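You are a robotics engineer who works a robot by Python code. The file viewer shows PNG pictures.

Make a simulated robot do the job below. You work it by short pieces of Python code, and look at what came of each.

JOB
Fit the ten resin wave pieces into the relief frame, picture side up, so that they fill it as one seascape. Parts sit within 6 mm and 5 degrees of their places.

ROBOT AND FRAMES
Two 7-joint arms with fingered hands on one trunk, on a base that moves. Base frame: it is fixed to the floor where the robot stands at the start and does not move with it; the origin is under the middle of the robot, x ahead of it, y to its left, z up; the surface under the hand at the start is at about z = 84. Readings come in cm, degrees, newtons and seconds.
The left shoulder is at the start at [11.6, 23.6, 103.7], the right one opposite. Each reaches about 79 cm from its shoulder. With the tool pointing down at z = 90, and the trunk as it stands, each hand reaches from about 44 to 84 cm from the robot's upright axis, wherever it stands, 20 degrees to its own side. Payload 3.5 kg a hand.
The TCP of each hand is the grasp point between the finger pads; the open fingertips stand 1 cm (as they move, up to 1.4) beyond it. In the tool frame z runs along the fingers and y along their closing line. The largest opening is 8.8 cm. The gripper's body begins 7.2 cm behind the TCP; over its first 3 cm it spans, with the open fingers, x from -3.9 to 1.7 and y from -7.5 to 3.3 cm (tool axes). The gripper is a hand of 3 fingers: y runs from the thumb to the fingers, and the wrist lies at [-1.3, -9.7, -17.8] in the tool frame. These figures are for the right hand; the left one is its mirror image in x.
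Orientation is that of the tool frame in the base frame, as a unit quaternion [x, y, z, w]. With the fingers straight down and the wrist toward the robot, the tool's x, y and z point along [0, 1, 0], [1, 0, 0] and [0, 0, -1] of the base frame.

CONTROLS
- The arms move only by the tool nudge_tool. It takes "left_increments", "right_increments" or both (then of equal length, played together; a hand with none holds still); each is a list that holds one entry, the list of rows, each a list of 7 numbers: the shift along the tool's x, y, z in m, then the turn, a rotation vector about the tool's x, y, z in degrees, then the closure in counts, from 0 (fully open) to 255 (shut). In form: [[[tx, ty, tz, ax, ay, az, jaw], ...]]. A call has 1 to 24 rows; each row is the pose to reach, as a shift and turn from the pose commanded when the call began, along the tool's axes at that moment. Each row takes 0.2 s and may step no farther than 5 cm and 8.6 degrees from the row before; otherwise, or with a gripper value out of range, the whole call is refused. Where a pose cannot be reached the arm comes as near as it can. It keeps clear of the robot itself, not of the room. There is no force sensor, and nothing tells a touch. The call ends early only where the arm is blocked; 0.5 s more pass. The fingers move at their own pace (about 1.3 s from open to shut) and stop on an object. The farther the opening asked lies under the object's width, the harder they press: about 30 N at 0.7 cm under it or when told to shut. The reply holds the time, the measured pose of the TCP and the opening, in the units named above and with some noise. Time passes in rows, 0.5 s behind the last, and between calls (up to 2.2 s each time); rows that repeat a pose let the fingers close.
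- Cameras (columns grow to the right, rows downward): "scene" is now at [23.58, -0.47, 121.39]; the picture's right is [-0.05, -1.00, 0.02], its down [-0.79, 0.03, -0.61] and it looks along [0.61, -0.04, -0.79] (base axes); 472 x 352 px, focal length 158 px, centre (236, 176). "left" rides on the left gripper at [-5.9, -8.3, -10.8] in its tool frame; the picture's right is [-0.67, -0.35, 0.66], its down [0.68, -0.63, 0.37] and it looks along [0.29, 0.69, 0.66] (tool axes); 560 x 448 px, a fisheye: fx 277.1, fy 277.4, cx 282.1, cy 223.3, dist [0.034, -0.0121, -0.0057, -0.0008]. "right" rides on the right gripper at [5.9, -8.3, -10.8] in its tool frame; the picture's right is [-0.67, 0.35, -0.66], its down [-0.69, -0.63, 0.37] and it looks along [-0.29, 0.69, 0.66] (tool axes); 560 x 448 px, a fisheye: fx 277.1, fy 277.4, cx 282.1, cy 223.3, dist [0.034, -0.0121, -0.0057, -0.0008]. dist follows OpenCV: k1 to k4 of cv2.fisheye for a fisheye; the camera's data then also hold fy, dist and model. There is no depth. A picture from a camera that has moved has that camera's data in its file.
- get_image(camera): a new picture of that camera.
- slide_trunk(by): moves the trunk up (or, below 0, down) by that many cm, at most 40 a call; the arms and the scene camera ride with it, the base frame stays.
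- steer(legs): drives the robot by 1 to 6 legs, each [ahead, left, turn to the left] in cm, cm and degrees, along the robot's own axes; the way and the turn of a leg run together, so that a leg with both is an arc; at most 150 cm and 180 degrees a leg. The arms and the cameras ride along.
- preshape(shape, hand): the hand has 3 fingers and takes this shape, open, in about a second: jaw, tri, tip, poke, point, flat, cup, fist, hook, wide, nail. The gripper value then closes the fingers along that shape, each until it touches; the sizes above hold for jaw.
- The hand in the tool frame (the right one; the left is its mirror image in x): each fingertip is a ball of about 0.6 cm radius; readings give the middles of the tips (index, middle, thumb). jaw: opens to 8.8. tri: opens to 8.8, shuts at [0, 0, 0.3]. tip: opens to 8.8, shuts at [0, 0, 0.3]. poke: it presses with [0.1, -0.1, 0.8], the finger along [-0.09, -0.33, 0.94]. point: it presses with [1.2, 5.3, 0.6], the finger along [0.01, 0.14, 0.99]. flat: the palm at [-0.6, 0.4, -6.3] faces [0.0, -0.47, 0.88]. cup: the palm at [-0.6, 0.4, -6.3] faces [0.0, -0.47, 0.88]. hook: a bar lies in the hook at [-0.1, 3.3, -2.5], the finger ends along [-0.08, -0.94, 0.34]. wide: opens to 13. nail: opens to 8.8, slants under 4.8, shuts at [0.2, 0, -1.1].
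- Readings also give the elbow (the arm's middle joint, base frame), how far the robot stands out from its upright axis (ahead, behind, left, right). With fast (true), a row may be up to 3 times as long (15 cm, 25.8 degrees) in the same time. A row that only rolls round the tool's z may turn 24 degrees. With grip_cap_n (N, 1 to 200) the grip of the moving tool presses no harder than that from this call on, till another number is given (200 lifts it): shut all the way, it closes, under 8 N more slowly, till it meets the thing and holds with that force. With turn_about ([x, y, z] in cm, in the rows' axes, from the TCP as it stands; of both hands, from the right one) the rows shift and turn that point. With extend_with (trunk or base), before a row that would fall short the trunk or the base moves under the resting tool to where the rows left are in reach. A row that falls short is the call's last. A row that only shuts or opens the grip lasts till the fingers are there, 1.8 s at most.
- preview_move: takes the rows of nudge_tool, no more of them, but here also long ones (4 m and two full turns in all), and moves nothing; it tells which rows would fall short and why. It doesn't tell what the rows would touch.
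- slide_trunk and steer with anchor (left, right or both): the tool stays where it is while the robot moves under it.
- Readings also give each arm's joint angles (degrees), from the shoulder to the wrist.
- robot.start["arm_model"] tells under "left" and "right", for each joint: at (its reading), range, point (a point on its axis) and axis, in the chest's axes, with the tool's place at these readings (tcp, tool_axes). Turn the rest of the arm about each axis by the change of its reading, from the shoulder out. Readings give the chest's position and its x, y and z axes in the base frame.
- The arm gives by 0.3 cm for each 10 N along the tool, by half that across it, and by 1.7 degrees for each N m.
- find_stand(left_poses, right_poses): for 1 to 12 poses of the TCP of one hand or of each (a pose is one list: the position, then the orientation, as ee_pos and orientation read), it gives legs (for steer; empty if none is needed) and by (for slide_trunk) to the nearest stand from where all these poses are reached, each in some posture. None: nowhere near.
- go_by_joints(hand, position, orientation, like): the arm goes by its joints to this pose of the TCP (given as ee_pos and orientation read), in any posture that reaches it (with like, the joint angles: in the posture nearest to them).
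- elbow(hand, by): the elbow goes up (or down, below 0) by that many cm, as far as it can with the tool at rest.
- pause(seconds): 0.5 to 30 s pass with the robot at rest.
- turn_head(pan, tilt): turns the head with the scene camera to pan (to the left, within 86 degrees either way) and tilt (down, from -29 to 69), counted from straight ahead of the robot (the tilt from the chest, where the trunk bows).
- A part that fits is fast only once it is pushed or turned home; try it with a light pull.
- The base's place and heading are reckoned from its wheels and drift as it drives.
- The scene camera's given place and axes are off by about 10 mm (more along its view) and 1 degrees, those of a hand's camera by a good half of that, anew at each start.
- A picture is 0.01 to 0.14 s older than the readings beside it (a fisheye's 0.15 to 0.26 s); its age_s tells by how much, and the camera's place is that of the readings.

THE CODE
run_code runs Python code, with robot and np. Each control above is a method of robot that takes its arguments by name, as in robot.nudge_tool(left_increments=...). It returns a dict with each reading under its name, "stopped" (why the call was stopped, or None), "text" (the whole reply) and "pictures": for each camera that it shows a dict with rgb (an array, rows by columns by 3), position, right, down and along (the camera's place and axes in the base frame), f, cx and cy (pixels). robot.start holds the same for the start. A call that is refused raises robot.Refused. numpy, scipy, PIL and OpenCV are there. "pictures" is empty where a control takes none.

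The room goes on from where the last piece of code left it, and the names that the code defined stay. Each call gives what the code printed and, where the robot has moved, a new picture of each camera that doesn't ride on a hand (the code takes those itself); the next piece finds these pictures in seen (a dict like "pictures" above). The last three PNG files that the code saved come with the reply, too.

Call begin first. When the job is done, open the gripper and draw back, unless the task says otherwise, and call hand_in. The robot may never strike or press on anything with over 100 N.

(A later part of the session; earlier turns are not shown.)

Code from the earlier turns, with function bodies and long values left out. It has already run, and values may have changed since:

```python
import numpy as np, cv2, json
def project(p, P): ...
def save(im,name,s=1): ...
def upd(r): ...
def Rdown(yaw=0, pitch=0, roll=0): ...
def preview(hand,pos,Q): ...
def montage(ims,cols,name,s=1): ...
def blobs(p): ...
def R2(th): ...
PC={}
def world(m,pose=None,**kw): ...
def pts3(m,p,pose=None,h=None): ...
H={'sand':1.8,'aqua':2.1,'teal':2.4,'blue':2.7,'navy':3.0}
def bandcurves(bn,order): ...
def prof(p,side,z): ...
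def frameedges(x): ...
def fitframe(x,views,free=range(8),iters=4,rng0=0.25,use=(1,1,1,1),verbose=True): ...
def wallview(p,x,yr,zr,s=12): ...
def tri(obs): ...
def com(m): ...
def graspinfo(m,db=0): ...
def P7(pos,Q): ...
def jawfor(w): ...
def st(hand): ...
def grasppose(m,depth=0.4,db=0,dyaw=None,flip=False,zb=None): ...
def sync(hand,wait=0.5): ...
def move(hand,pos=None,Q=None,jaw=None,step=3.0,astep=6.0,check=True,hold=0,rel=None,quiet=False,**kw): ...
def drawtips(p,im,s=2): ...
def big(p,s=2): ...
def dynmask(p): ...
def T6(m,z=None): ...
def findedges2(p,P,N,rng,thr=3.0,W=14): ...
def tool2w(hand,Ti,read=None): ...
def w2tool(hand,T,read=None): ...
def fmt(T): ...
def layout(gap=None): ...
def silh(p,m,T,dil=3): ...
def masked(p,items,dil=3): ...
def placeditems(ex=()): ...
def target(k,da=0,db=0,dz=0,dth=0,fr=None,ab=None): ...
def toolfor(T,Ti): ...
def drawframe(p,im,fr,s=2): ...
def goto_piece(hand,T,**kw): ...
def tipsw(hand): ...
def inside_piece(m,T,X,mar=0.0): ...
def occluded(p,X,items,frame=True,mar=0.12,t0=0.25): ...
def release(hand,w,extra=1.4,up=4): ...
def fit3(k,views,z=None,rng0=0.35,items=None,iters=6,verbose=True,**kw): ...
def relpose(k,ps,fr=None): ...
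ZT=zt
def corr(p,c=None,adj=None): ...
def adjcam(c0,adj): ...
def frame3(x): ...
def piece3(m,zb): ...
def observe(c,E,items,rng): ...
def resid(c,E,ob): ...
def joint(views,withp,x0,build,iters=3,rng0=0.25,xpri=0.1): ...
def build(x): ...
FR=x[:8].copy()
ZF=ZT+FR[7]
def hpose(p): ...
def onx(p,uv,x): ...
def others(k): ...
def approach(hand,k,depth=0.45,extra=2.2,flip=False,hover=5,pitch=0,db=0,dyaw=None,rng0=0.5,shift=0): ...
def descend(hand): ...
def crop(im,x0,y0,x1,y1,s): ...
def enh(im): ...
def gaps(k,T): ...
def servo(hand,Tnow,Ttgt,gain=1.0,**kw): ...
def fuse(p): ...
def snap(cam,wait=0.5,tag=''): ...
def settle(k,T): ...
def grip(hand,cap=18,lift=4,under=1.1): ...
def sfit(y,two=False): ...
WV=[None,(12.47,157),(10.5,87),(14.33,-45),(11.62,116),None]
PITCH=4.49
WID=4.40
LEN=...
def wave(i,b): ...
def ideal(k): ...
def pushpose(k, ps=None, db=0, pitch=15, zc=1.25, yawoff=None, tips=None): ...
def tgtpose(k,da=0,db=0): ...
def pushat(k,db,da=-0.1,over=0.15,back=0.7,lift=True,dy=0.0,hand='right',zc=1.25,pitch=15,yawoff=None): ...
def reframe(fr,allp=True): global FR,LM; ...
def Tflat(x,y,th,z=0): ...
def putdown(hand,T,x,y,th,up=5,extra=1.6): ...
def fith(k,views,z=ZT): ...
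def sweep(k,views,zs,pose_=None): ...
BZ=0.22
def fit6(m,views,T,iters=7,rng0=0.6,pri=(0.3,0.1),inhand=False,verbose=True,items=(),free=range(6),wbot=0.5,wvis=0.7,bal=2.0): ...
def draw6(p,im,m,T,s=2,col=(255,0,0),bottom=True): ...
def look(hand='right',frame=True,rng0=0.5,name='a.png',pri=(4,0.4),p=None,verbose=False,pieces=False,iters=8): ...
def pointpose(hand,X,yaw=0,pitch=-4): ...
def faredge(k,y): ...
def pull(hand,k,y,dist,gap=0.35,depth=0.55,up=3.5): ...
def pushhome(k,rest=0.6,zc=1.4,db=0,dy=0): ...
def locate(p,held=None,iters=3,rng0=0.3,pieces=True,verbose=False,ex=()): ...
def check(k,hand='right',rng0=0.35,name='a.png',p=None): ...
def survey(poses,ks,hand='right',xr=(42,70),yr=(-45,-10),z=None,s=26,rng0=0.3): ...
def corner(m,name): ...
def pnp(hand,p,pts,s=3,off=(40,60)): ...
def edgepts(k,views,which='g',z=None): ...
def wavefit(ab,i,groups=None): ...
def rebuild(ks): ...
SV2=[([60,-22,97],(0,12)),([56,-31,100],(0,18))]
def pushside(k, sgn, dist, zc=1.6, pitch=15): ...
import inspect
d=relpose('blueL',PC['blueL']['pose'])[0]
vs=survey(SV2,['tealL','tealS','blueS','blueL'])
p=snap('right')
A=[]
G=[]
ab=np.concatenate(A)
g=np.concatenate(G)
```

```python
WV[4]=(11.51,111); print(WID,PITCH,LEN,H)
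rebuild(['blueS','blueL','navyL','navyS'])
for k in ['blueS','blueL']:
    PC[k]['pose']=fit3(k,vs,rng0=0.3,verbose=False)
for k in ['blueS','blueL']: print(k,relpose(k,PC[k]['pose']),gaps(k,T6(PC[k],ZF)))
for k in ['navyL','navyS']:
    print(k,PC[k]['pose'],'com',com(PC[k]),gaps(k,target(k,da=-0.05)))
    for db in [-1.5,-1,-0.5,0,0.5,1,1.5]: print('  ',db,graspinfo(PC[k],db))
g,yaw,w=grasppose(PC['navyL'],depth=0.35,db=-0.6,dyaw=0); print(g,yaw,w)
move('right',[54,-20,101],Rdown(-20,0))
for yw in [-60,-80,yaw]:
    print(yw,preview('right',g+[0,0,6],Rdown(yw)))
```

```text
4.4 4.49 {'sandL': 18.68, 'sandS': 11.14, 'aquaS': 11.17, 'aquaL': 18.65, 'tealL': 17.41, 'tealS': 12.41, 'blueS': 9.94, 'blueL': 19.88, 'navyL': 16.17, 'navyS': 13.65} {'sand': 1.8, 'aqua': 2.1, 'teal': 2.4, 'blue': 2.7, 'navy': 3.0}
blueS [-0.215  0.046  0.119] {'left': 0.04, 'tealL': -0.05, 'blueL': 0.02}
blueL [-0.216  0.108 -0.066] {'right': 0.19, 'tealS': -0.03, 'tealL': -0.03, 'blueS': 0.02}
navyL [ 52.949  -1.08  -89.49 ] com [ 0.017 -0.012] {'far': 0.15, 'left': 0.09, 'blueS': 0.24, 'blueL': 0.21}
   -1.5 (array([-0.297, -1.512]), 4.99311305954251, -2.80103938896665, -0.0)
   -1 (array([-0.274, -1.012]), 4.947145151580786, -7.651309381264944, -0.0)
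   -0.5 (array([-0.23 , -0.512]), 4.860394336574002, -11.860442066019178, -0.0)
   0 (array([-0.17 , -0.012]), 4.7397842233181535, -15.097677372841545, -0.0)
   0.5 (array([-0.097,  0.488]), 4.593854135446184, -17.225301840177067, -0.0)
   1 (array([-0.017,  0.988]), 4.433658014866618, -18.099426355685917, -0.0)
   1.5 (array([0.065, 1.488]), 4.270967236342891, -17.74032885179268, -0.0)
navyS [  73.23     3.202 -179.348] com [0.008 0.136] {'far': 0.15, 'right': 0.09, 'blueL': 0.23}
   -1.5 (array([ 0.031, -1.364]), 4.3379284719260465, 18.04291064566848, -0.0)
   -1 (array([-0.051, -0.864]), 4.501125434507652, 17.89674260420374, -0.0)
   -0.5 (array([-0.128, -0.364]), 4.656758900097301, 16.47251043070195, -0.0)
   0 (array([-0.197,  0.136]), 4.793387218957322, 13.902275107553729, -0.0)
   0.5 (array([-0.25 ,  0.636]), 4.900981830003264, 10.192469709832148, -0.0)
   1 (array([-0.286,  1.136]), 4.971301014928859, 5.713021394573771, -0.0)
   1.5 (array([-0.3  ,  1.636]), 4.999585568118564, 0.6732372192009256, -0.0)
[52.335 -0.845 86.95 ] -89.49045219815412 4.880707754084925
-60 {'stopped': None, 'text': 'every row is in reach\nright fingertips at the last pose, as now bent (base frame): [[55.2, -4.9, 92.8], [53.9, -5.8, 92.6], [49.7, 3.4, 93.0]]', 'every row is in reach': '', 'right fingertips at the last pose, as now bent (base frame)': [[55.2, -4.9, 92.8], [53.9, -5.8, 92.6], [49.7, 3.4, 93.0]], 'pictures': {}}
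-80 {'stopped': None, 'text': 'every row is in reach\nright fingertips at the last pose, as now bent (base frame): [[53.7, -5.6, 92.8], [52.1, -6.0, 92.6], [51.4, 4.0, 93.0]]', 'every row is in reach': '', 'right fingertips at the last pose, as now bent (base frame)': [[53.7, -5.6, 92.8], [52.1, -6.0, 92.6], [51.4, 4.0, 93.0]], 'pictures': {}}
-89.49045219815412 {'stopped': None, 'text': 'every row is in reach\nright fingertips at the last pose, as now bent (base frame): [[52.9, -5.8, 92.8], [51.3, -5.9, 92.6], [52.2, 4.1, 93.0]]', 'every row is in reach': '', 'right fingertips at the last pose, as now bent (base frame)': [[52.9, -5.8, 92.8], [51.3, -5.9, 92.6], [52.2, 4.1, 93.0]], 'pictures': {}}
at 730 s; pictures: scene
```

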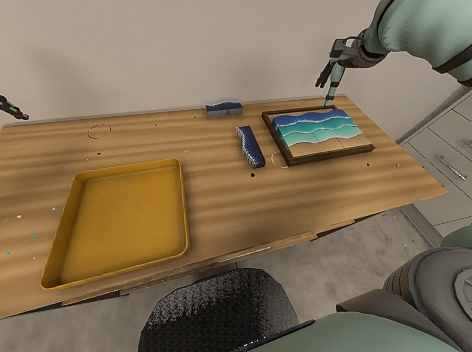

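```python
st('right')
move('right',[54,-10,99],Rdown(-50,0)); st('right')
move('right',[52.5,-1,96],Rdown(-91,0)); st('right')
print([(j['range']) for j in robot.start['arm_model']['right']['joints']] if 'joints' in robot.start['arm_model']['right'] else robot.start['arm_model']['right'].keys())
p=snap('right'); m=PC['navyL']; m['pose']=fit3('navyL',[p],rng0=0.6,items=others('navyL'),iters=7,verbose=False); print(m['pose'])
save(draw6(p,big(p),m,T6(m)),'a.png'); vN=[p]
```

```text
right [54.04, -19.84, 101.07] open 8.59 q [87.6, 96.5, -52.4, 111.4, 105.9, -97.3, 89.4] elb [21.14, -33.94, 113.2] tips [[0.62, 4.92, 0.2], [-1.04, 5.0, 0.4], [0.01, -4.99, 0.08]]
right [54.05, -9.94, 99.18] open 8.59 q [108.9, 75.7, -73.4, 112.7, 122.0, -133.4, 155.5] elb [30.57, -27.03, 114.64] tips [[0.52, 4.96, 0.19], [-1.04, 5.0, 0.4], [0.01, -4.99, 0.08]]
right [52.32, -0.88, 96.18] open 8.59 q [153.1, 37.2, -139.9, 95.3, 154.4, -98.6, 173.2] elb [31.43, -6.33, 129.03] tips [[0.52, 4.96, 0.19], [-1.04, 5.0, 0.4], [0.01, -4.99, 0.08]]
dict_keys(['at', 'range', 'point', 'axis', 'slides', 'tcp', 'tool_axes'])
[ 52.914  -1.197 -89.949]
at 734 s; pictures: scene, a.png
```

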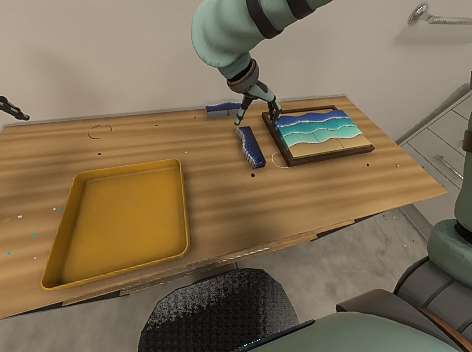

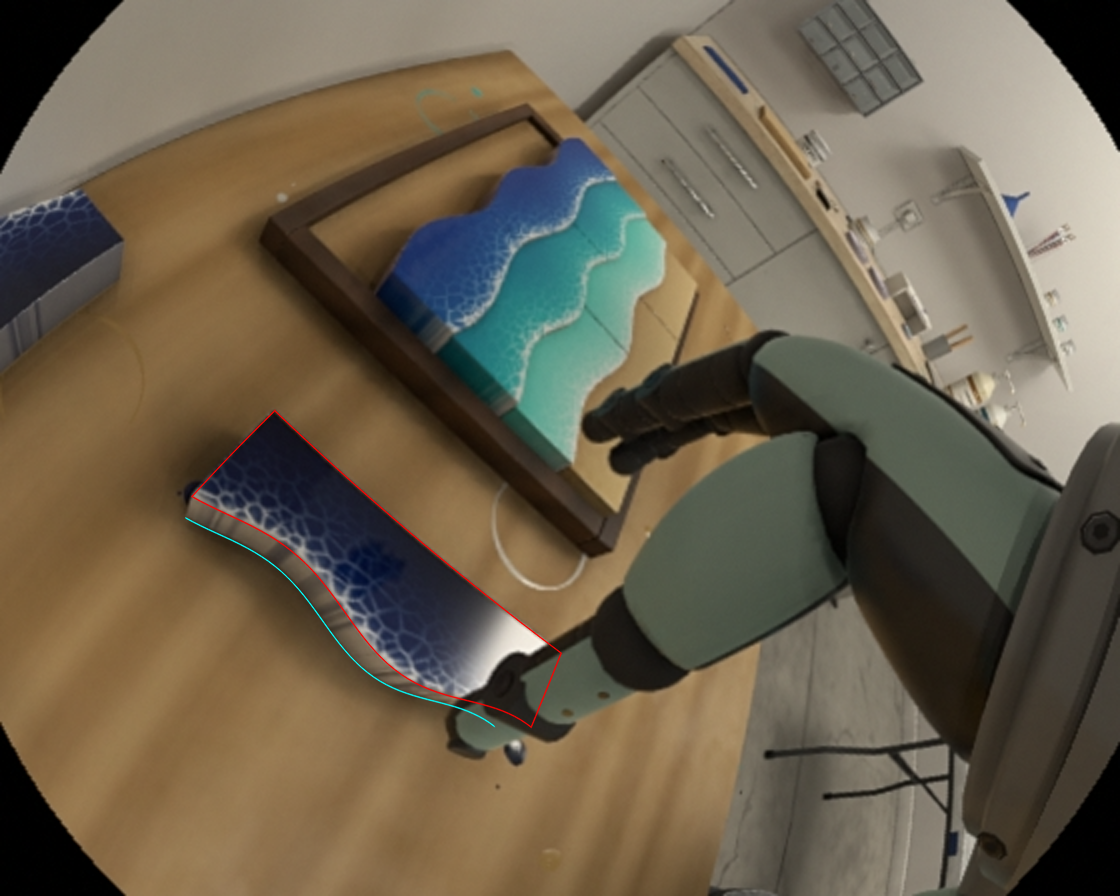

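```python
print(robot.start['arm_model']['right']['range'])
move('right',[50.0,-4,93],Rdown(-91,0)); vN.append(snap('right'))
g,yaw,w=grasppose(PC['navyL'],depth=0.35,db=-0.6,dyaw=-3)
move('right',g+[0,0,5],Rdown(yaw,0)); vN.append(snap('right')); st('right')
x=fith('navyL',vN)
print(preview('right',[65,-21,93],Rdown(-3))['text'])
print(preview('right',[65,-21,88],Rdown(-3))['text'])
p=vN[-1]; m=PC['navyL']; save(crop(draw6(p,big(p,3),m,T6(m),3),40,100,460,440,3),'a.png')
```

```text
[[-66.0, 170.0], [-23.0, 147.0], [-147.0, 147.0], [2.0, 144.0], [-164.0, 164.0], [-164.0, 164.0], [-172.0, 172.0]]
move err [-0.17  0.15  0.22] 0.27
right [52.28, -0.84, 92.15] open 8.59 q [150.9, 33.5, -143.5, 96.1, 153.1, -90.7, 172.5] elb [32.61, -5.0, 127.84] tips [[0.52, 4.96, 0.19], [-1.04, 5.0, 0.4], [0.01, -4.99, 0.08]]
rms 0.268 300
navyL pose,h,L,dW [ 52.845  -1.355 -89.952   2.618  16.398   0.052] sd [0.063 0.06  0.133 0.058 0.089 0.029]
every row is in reach
right fingertips at the last pose, as now bent (base frame): [[69.9, -20.8, 92.8], [70.0, -22.3, 92.6], [60.0, -20.8, 92.9]]
every row is in reach
right fingertips at the last pose, as now bent (base frame): [[70.0, -20.8, 87.8], [70.0, -22.3, 87.6], [60.1, -20.8, 87.9]]
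at 737 s; pictures: scene, a.png
```

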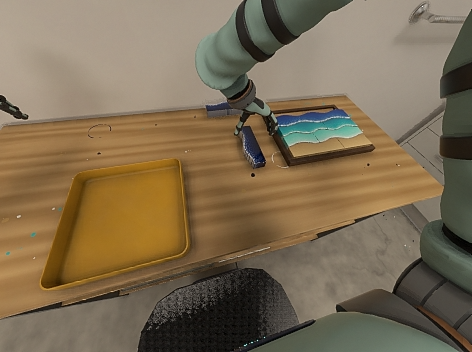

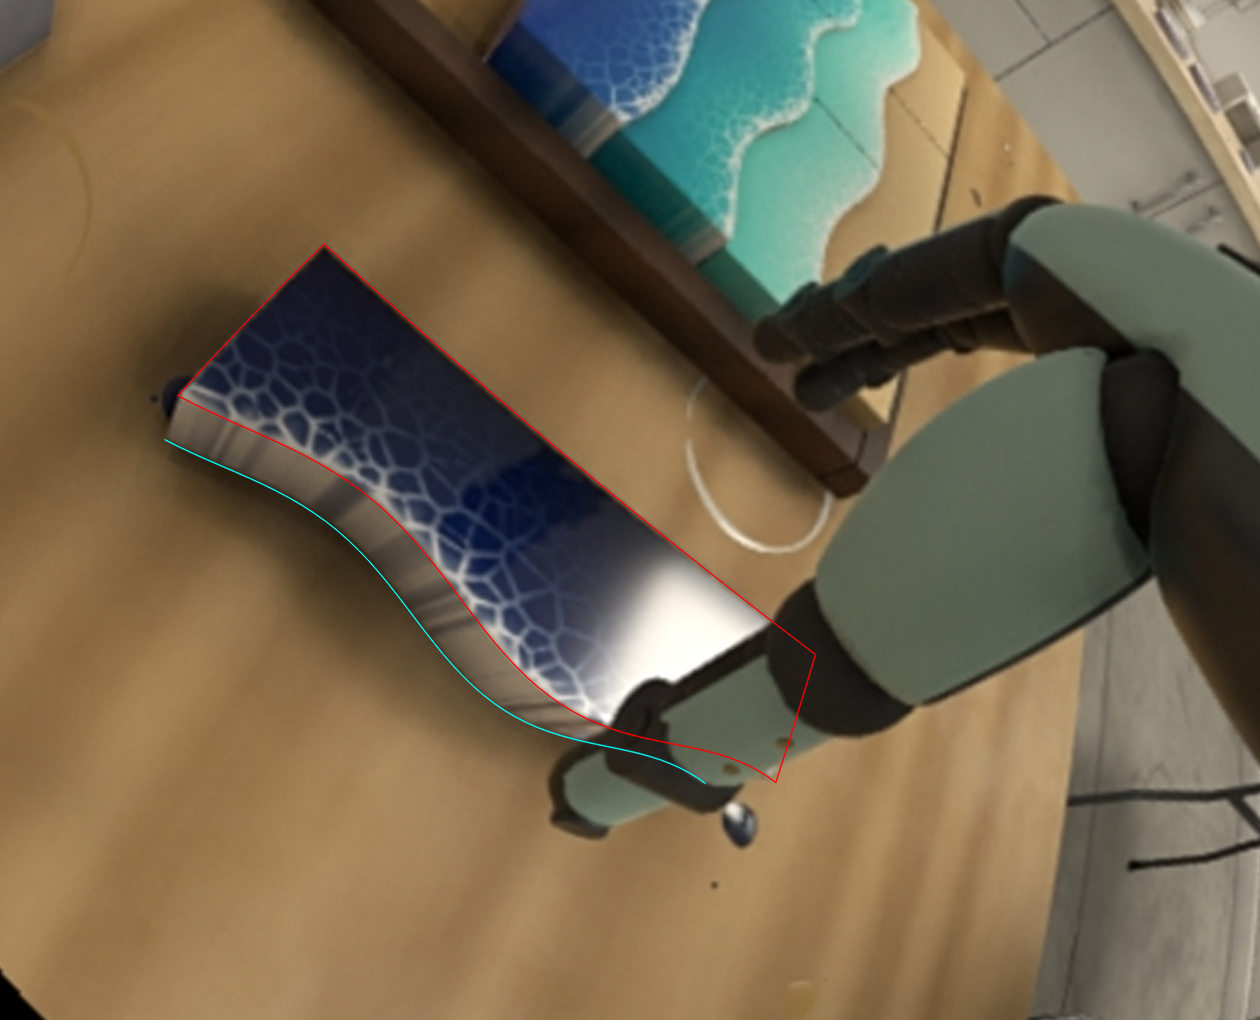

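```python
p=approach('right','navyL',depth=0.9,db=-0.5,dyaw=-4,hover=4); p=descend('right'); st('right'); p=grip('right',cap=22,lift=3)
```

```text
navyL pose [ 52.889  -1.255 -89.859] d [-0.025 -0.058  0.09 ]
refit d [-0.066 -0.001  0.203] tcp err [-0.11  -0.029  0.01 ]
right [52.42, -1.0, 86.39] open 7.08 q [145.0, 28.5, -146.4, 95.9, 149.1, -81.4, 173.2] elb [34.63, -3.38, 125.07] tips [[0.51, 4.1, 0.28], [-0.93, 4.12, 0.38], [-0.02, -4.17, 0.34]]
closed [52.82 -1.1  84.  ] zyx [-89.32   0.     0.  ] open 4.11
v197 navyL: [52.73 -1.   86.93] zyx [-89.58   1.09  -2.38] open 4.08 slip [-0.1  -0.    0.11] [-2.3  1.1 -0.4]
right [52.47, -1.01, 89.46] open 4.08 q [148.2, 30.8, -145.2, 96.1, 151.5, -86.0, 173.1] elb [33.5, -3.68, 126.54] tips [[0.48, 2.48, 0.38], [-0.88, 2.72, 0.3], [-0.07, -3.02, 0.28]]
at 747 s; pictures: scene, a.png, b.png
```

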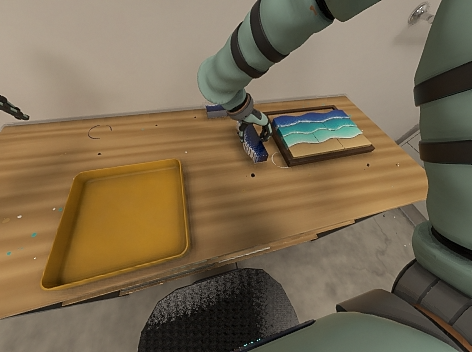

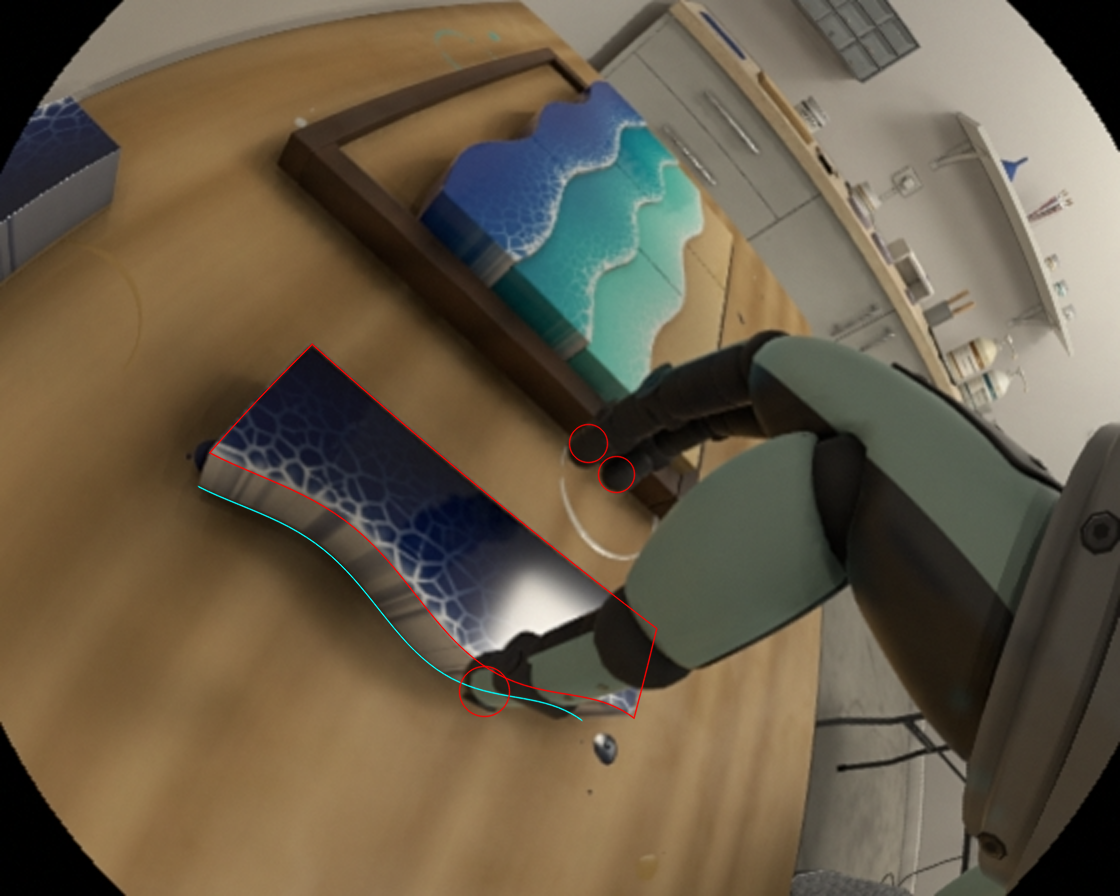

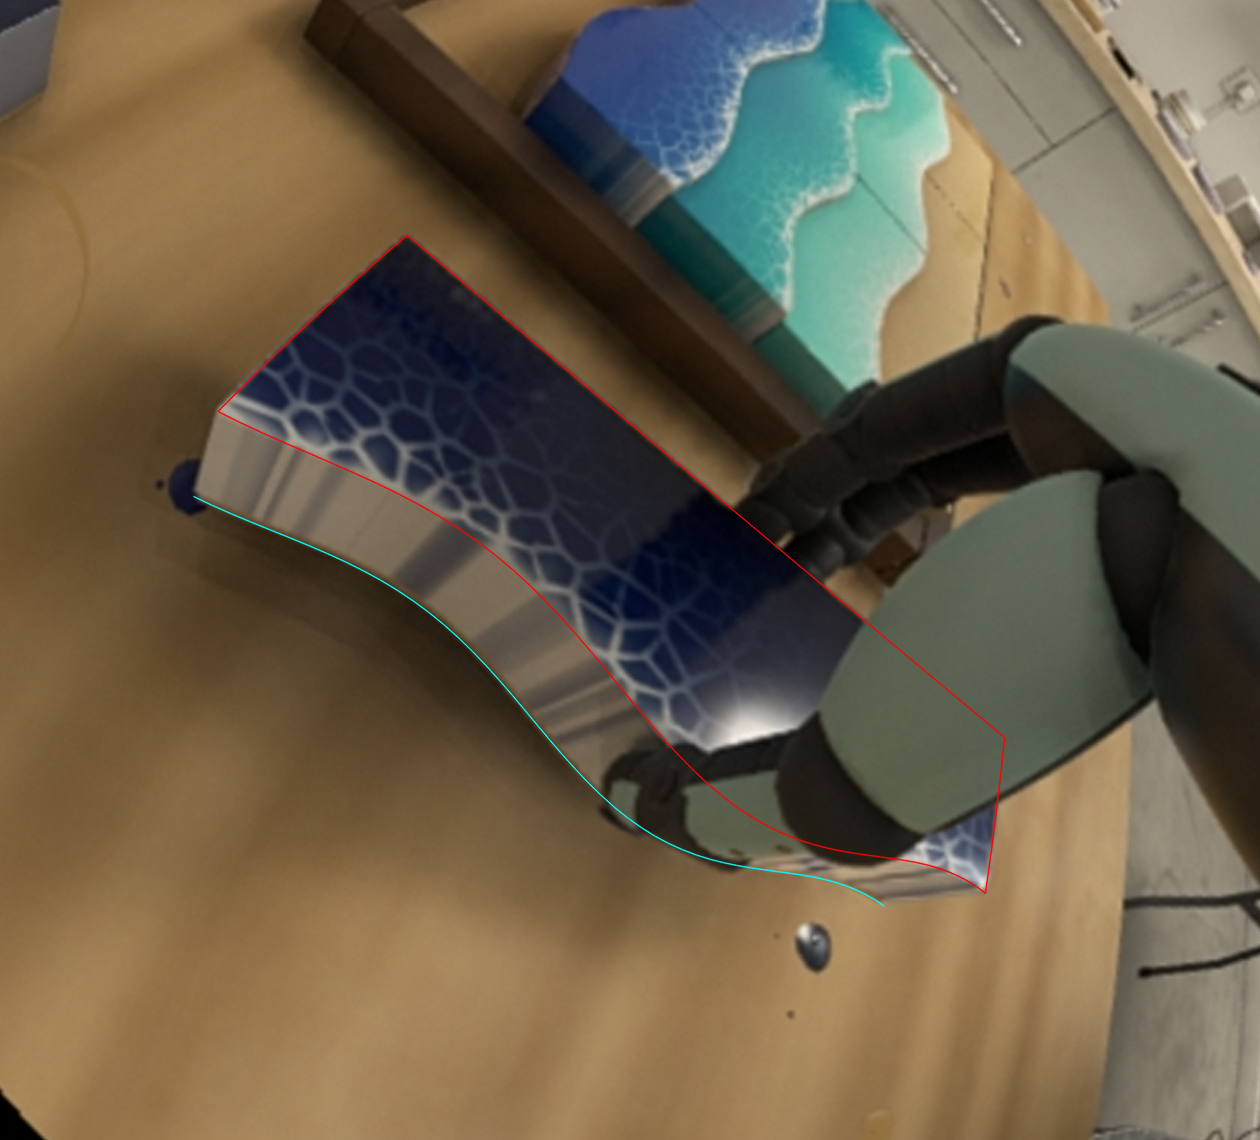

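```python
goto_piece('right',Tflat(55,0.5,-45,3.5),step=2,astep=5); st('right')
goto_piece('right',Tflat(57,1.0,0,3.0),step=2,astep=5); st('right')
goto_piece('right',Tflat(57,1.0,0,0.8),step=1,astep=5)
p,T=look('right',frame=False)
```

```text
right [54.79, 0.44, 90.12] open 4.11 q [144.7, 46.0, -132.5, 110.7, 109.9, -77.7, 155.8] elb [33.51, -11.43, 126.12] tips [[0.37, 2.51, 0.3], [-1.04, 2.64, 0.41], [-0.07, -3.02, 0.28]]
right [56.97, 0.7, 89.49] open 4.11 q [132.2, 65.3, -120.3, 115.5, 81.1, -58.7, 110.4] elb [31.92, -21.58, 120.88] tips [[0.37, 2.51, 0.3], [-1.04, 2.64, 0.41], [-0.01, -3.0, 0.21]]
v198 navyL: [57.01  0.86 84.88] zyx [-0.06  1.46 -0.65] open 4.11 slip [-0.05  0.03  0.05] [-0.9  1.4  0. ]
at 753 s; pictures: scene, a.png
```

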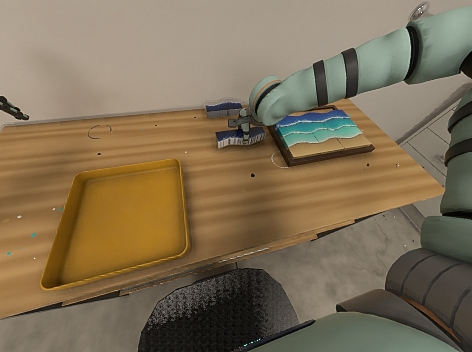

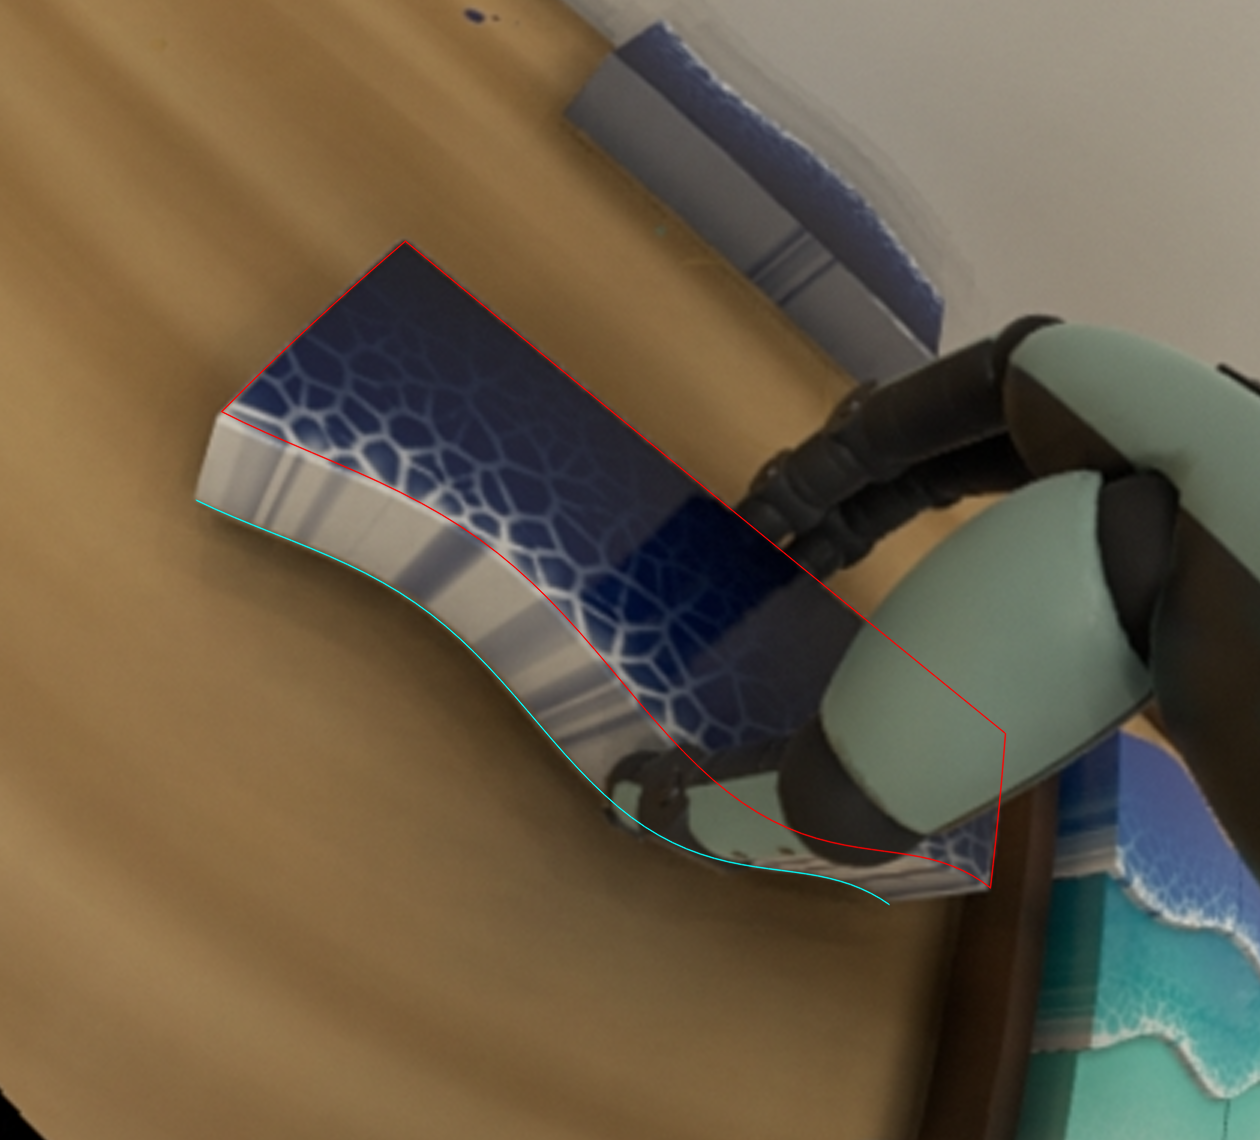

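```python
putdown('right',T,57,1.0,0,up=6)
vN=[]
for pos,a in [([57,-2,95],(0,0)),([52,-8,94],(20,12)),([58,-8,98],(35,12)),([52,2,92],(-10,10))]:
    try:
        move('right',pos,Rdown(*a),jaw=0,quiet=True); upd(robot.pause(seconds=0.5)); vN.append(snap('right')); st('right')
    except RuntimeError as e: print(e)
m=PC['navyL']; m['pose']=fit3('navyL',vN,rng0=0.5,items=others('navyL'),verbose=False); print(m['pose'])
x=fith('navyL',vN)
montage([draw6(p,big(p),m,T6(m)) for p in vN],2,'m1.png')
```

```text
right [56.77, -1.84, 95.16] open 8.45 q [137.5, 71.7, -119.0, 113.7, 93.2, -60.1, 92.1] elb [29.08, -23.85, 122.73] tips [[0.54, 4.78, 0.29], [-0.99, 4.99, 0.33], [-0.04, -4.93, 0.12]]
right [51.98, -7.95, 94.24] open 8.45 q [133.6, 85.3, -116.1, 113.1, 115.5, -61.4, 47.2] elb [24.88, -29.23, 119.97] tips [[0.54, 4.78, 0.29], [-0.99, 4.99, 0.33], [-0.04, -4.93, 0.12]]
right [58.0, -8.09, 98.05] open 8.45 q [127.8, 77.5, -107.2, 92.1, 134.9, -68.1, 17.6] elb [28.4, -26.34, 119.98] tips [[0.54, 4.78, 0.29], [-0.99, 4.99, 0.33], [-0.04, -4.93, 0.12]]
right [51.97, 2.02, 92.02] open 8.45 q [142.8, 61.8, -124.7, 116.6, 105.0, -63.6, 107.1] elb [30.54, -18.93, 125.23] tips [[0.54, 4.78, 0.29], [-0.99, 4.99, 0.33], [-0.04, -4.93, 0.12]]
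[56.84   1.202  0.611]
rms 0.265 459
navyL pose,h,L,dW [57.006  1.228  0.529  2.609 16.288  0.057] sd [0.054 0.048 0.115 0.041 0.051 0.023]
at 767 s; pictures: scene
```

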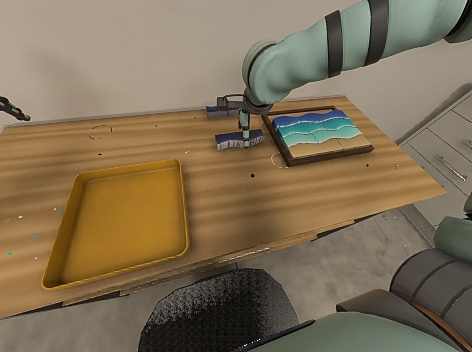

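View /tmp/m1.png

```text
The path /tmp/m1.png does not exist. Please provide a valid path.
```

```python
import os; print(os.getcwd(), [(f,os.path.getsize(f)) for f in os.listdir('.') if f.endswith('.png')])
ims=[]
for p in vN:
    im=draw6(p,big(p,4),m,T6(m),4); uv=project(corr(p),np.array([[*m['pose'][:2],ZT+1.5]]))[0]
    x0=int(np.clip(uv[0]-115,0,330)); y0=int(np.clip(uv[1]-95,0,258)); ims.append(crop(im,x0,y0,x0+230,y0+190,4))
montage(ims,2,'m1.png')
```

```text
/workdir/runs/start0 [('m2.png', 600293), ('a.png', 973397), ('scene.png', 964015), ('s2.png', 1109155), ('m1.png', 3231099), ('o1.png', 473761), ('left.png', 607606), ('o2.png', 759513), ('m3.png', 1511019), ('b.png', 1051787), ('right.png', 671273)]
at 767 s; pictures: m1.png
```

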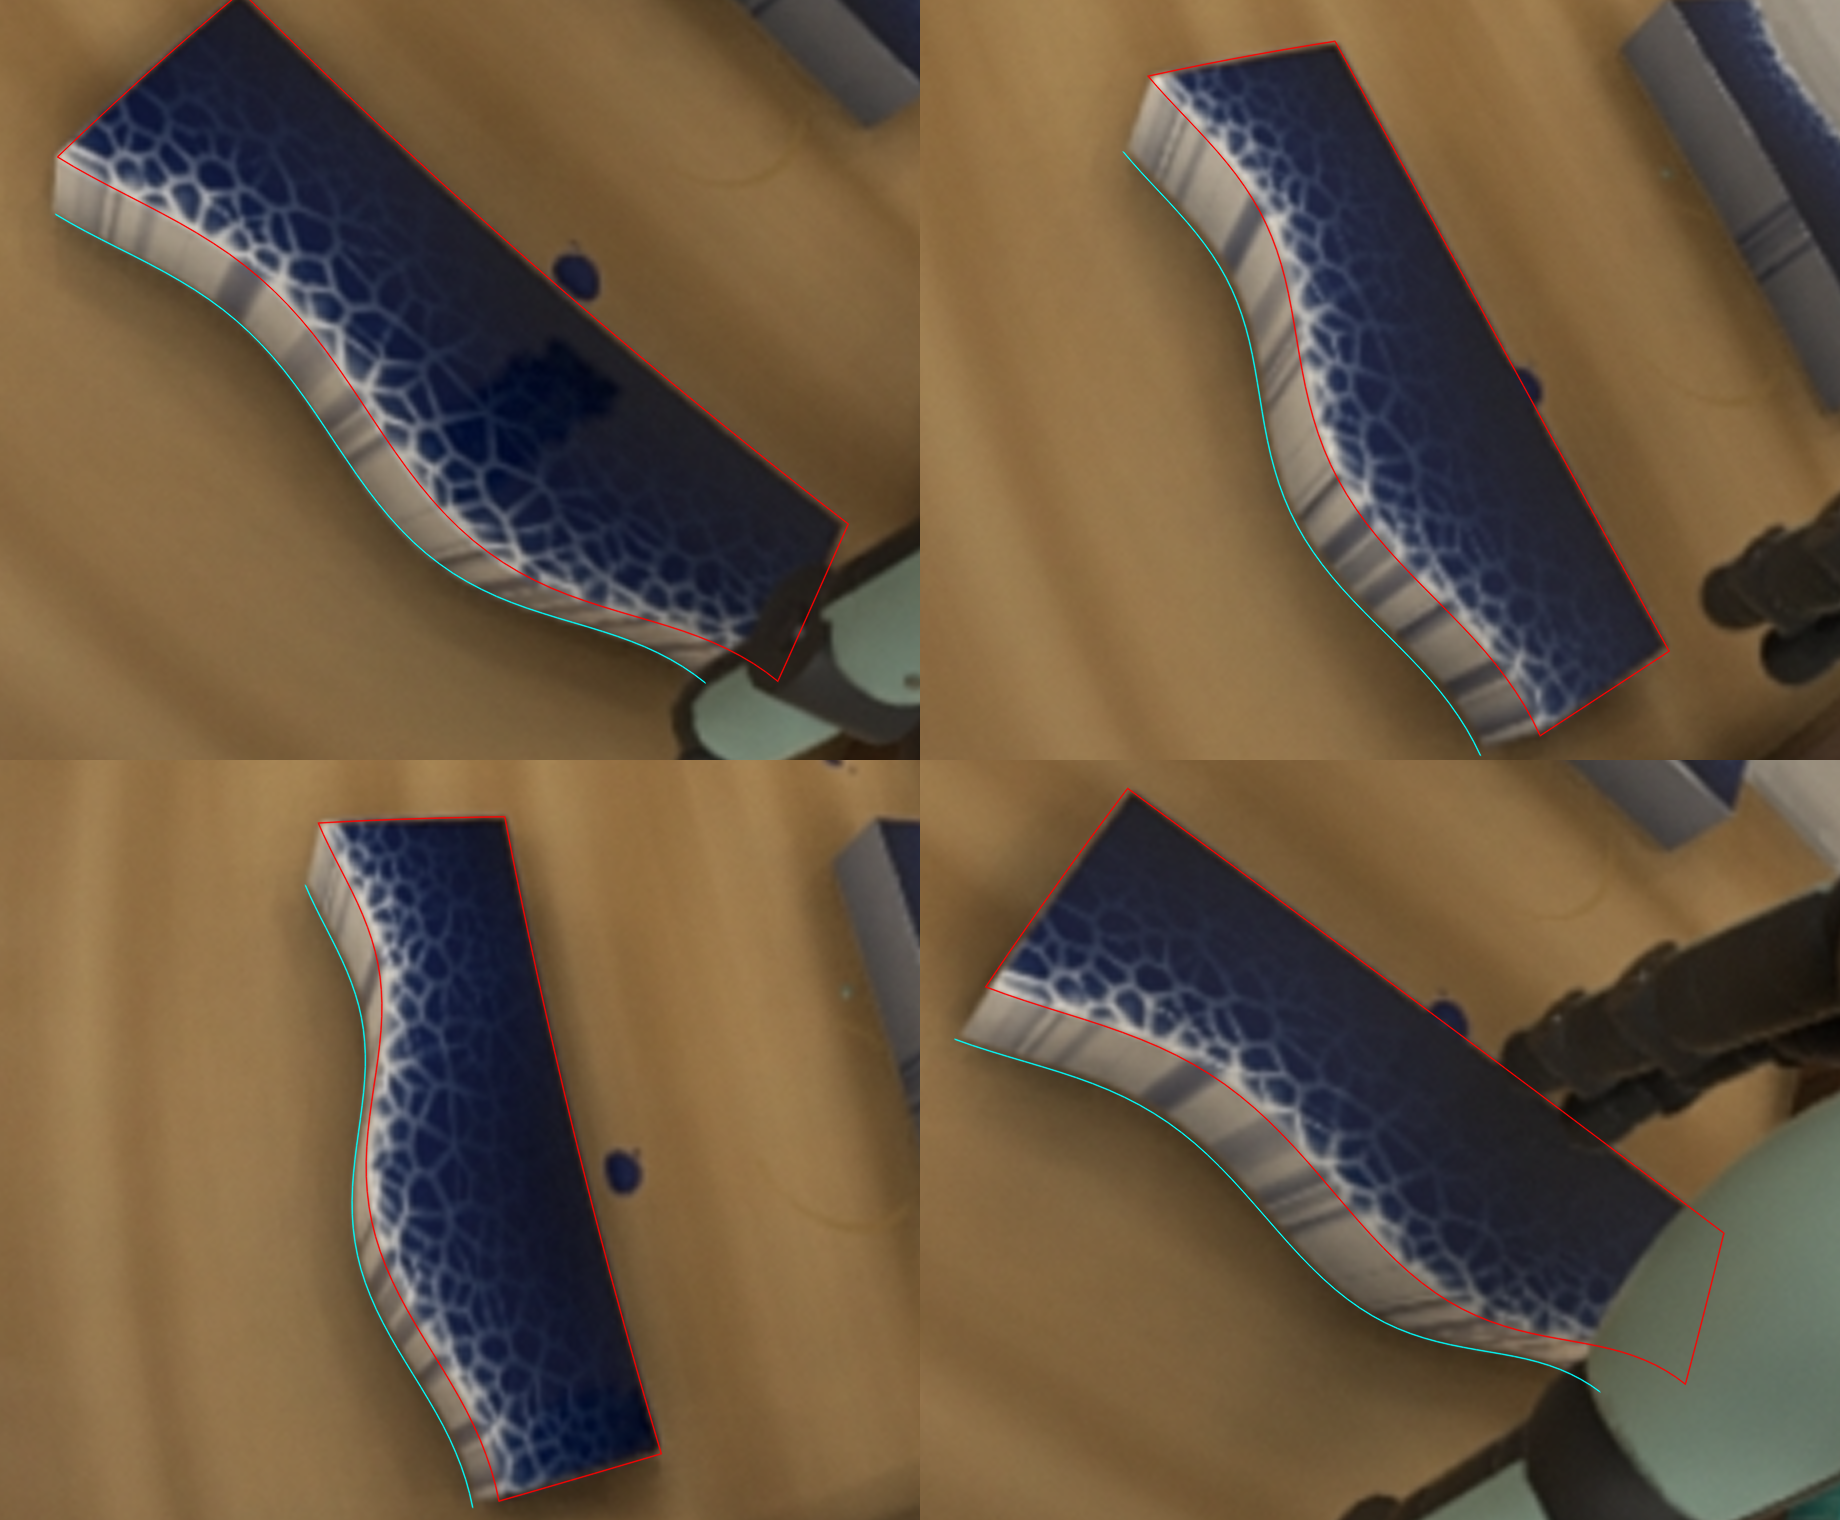

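```python
def fith2(k,views,z=ZT,useframe=True):
    def build(x):
        m=dict(PC[k]); m['pose']=x[:3]; m['h']=x[3]; m['L']=x[4]; m['f']=m['f']-x[5]/2; m['g']=m['g']+x[5]/2
        P,N=world(m,nl=36,ne=9); N3=np.c_[N,np.zeros(len(N))]
        E=[(np.c_[P,np.full(len(P),z+m['h'])],N3,m['h'],'top',1),(np.c_[P,np.full(len(P),z+x[6])],N3,m['h'],'bot',0.5)]
        return (frame3(FR) if useframe else []),E,others(k)
    x,adj,sd=joint(views,[True]*len(views),np.r_[PC[k]['pose'],PC[k]['h'],PC[k]['L'],0,BZ],build,iters=4,rng0=0.25)
    print(k,'pose,h,L,dW,bz',x,'sd',sd); print(np.round(adj,2)); return x
for pos,a in [([54,4,95],(-35,5)),([56,-12,93],(0,10))]:
    try:
        move('right',pos,Rdown(*a),jaw=0,quiet=True); upd(robot.pause(seconds=0.5)); vN.append(snap('right')); st('right')
    except RuntimeError as e: print(e)
x=fith2('navyL',vN); x=fith2('navyL',vN,useframe=False)
```

```text
right [54.02, 4.22, 94.94] open 8.45 q [146.2, 51.5, -123.0, 108.9, 116.4, -80.0, 135.5] elb [31.93, -13.91, 126.74] tips [[0.54, 4.78, 0.29], [-0.99, 4.99, 0.33], [-0.04, -4.93, 0.12]]
right [55.83, -12.07, 93.0] open 8.45 q [129.9, 84.6, -115.4, 107.1, 108.0, -63.8, 66.2] elb [25.83, -29.05, 118.74] tips [[0.54, 4.78, 0.29], [-0.99, 4.99, 0.33], [-0.04, -4.93, 0.12]]
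rms 0.238 1398
navyL pose,h,L,dW,bz [56.883  1.259  0.523  3.01  16.043  0.003  0.529] sd [0.029 0.019 0.077 0.051 0.041 0.016 0.072]
[[ 0.07  0.05 -0.04 -0.07 -0.15  0.03]
 [-0.03  0.07  0.05 -0.05 -0.09 -0.03]
 [-0.    0.03  0.01 -0.02 -0.08  0.01]
 [ 0.02  0.08  0.03  0.05 -0.06 -0.07]
 [-0.03  0.07  0.05 -0.06  0.06 -0.11]
 [-0.01  0.11 -0.04 -0.03 -0.05  0.04]]
rms 0.212 719
navyL pose,h,L,dW,bz [56.854  1.194  0.523  3.01  16.031 -0.002  0.529] sd [0.055 0.038 0.092 0.098 0.072 0.023 0.119]
[[ 0.06 -0.03 -0.02 -0.06 -0.08  0.01]
 [-0.01 -0.01  0.02 -0.   -0.02 -0.02]
 [-0.   -0.02  0.   -0.02  0.01 -0.06]
 [ 0.01  0.02  0.01 -0.01 -0.03  0.04]
 [-0.06  0.    0.03 -0.08  0.09 -0.04]
 [-0.    0.04 -0.04 -0.    0.04  0.05]]
at 772 s; pictures: scene
```

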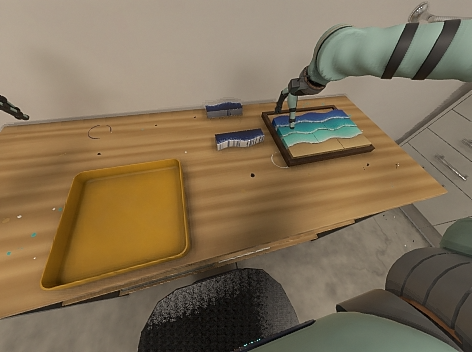

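```python
m=PC['navyL']; m['pose']=np.array([56.87,1.23,0.52])
move('right',[56,-4,97],Rdown(0,0))
r=upd(robot.elbow(hand='right',by=-7)); st('right'); sync('right')
p=approach('right','navyL',depth=0.3,db=-0.6,dyaw=-3,hover=4); p=descend('right'); st('right')
save(crop(drawtips(p,draw6(p,big(p,3),m,T6(m),3),3) if 's' in inspect.signature(drawtips).parameters else draw6(p,big(p,3),m,T6(m),3),40,60,460,440,3),'a.png',0.8)
print(tipsw('right'))
```

```text
right [55.83, -4.1, 97.11] open 8.45 q [108.9, 80.2, -77.9, 115.6, 98.7, -84.4, 90.0] elb [28.98, -28.75, 115.08] tips [[0.54, 4.78, 0.29], [-0.99, 4.99, 0.33], [-0.04, -4.93, 0.12]]
navyL pose [56.846  1.125  0.414] d [-0.024 -0.105 -0.106]
refit d [ 0.088  0.032 -0.022] tcp err [ 0.088  0.014 -0.1  ]
right [56.61, 0.53, 87.1] open 7.61 q [100.4, 67.9, -83.0, 115.7, 81.5, -83.1, 105.2] elb [33.46, -25.29, 110.46] tips [[0.5, 4.06, 0.54], [-0.92, 4.09, 0.32], [0.03, -4.2, 0.32]]
[[60.684  0.877 86.546]
 [60.662 -0.542 86.774]
 [52.413  0.713 86.791]]
at 780 s; pictures: scene, a.png
```

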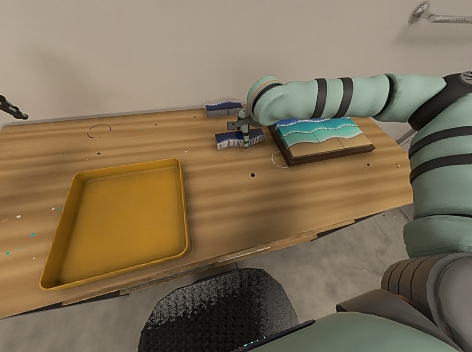

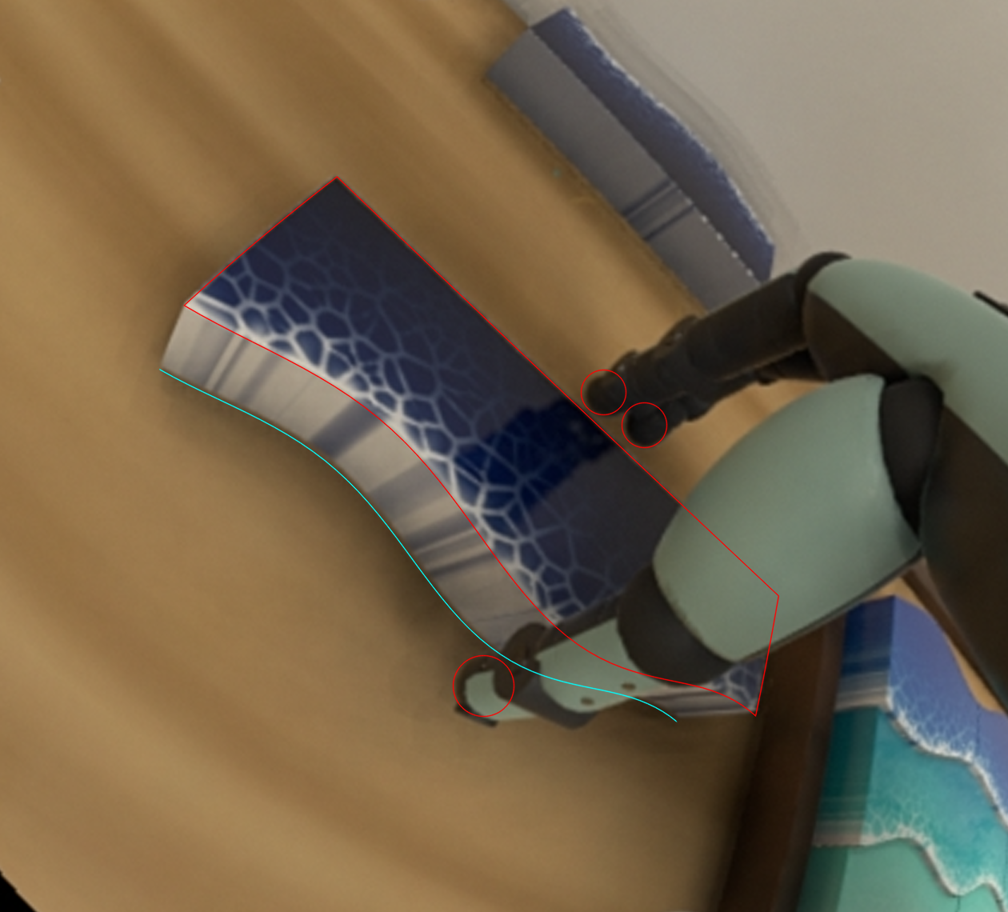

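```python
p=grip('right',cap=22,lift=1.2); upd(robot.pause(seconds=2)); p,T=look('right',frame=False); print(tipsw('right'))
```

```text
closed [56.85  1.14 84.  ] zyx [-1.22  0.    0.  ] open 4.06
v208 navyL: [56.9   1.05 85.12] zyx [-0.8   2.34 -1.32] open 4.14 slip [-0.06  0.    0.1 ] [-1.3  2.3  0.3]
right [56.68, 0.56, 88.23] open 4.14 q [101.7, 68.4, -82.4, 115.5, 83.7, -83.9, 104.4] elb [33.53, -25.68, 110.89] tips [[0.44, 2.78, 0.33], [-1.02, 2.73, 0.38], [-0.01, -2.77, 0.17]]
v209 navyL: [56.9   1.09 85.1 ] zyx [-1.8   2.64 -1.43] open 4.11 slip [ 0.04 -0.01  0.01] [-0.1  0.3 -1. ]
[[59.483  0.896 87.88 ]
 [59.484 -0.426 87.787]
 [53.856  0.784 88.077]]
at 787 s; pictures: scene, b.png, a.png
```

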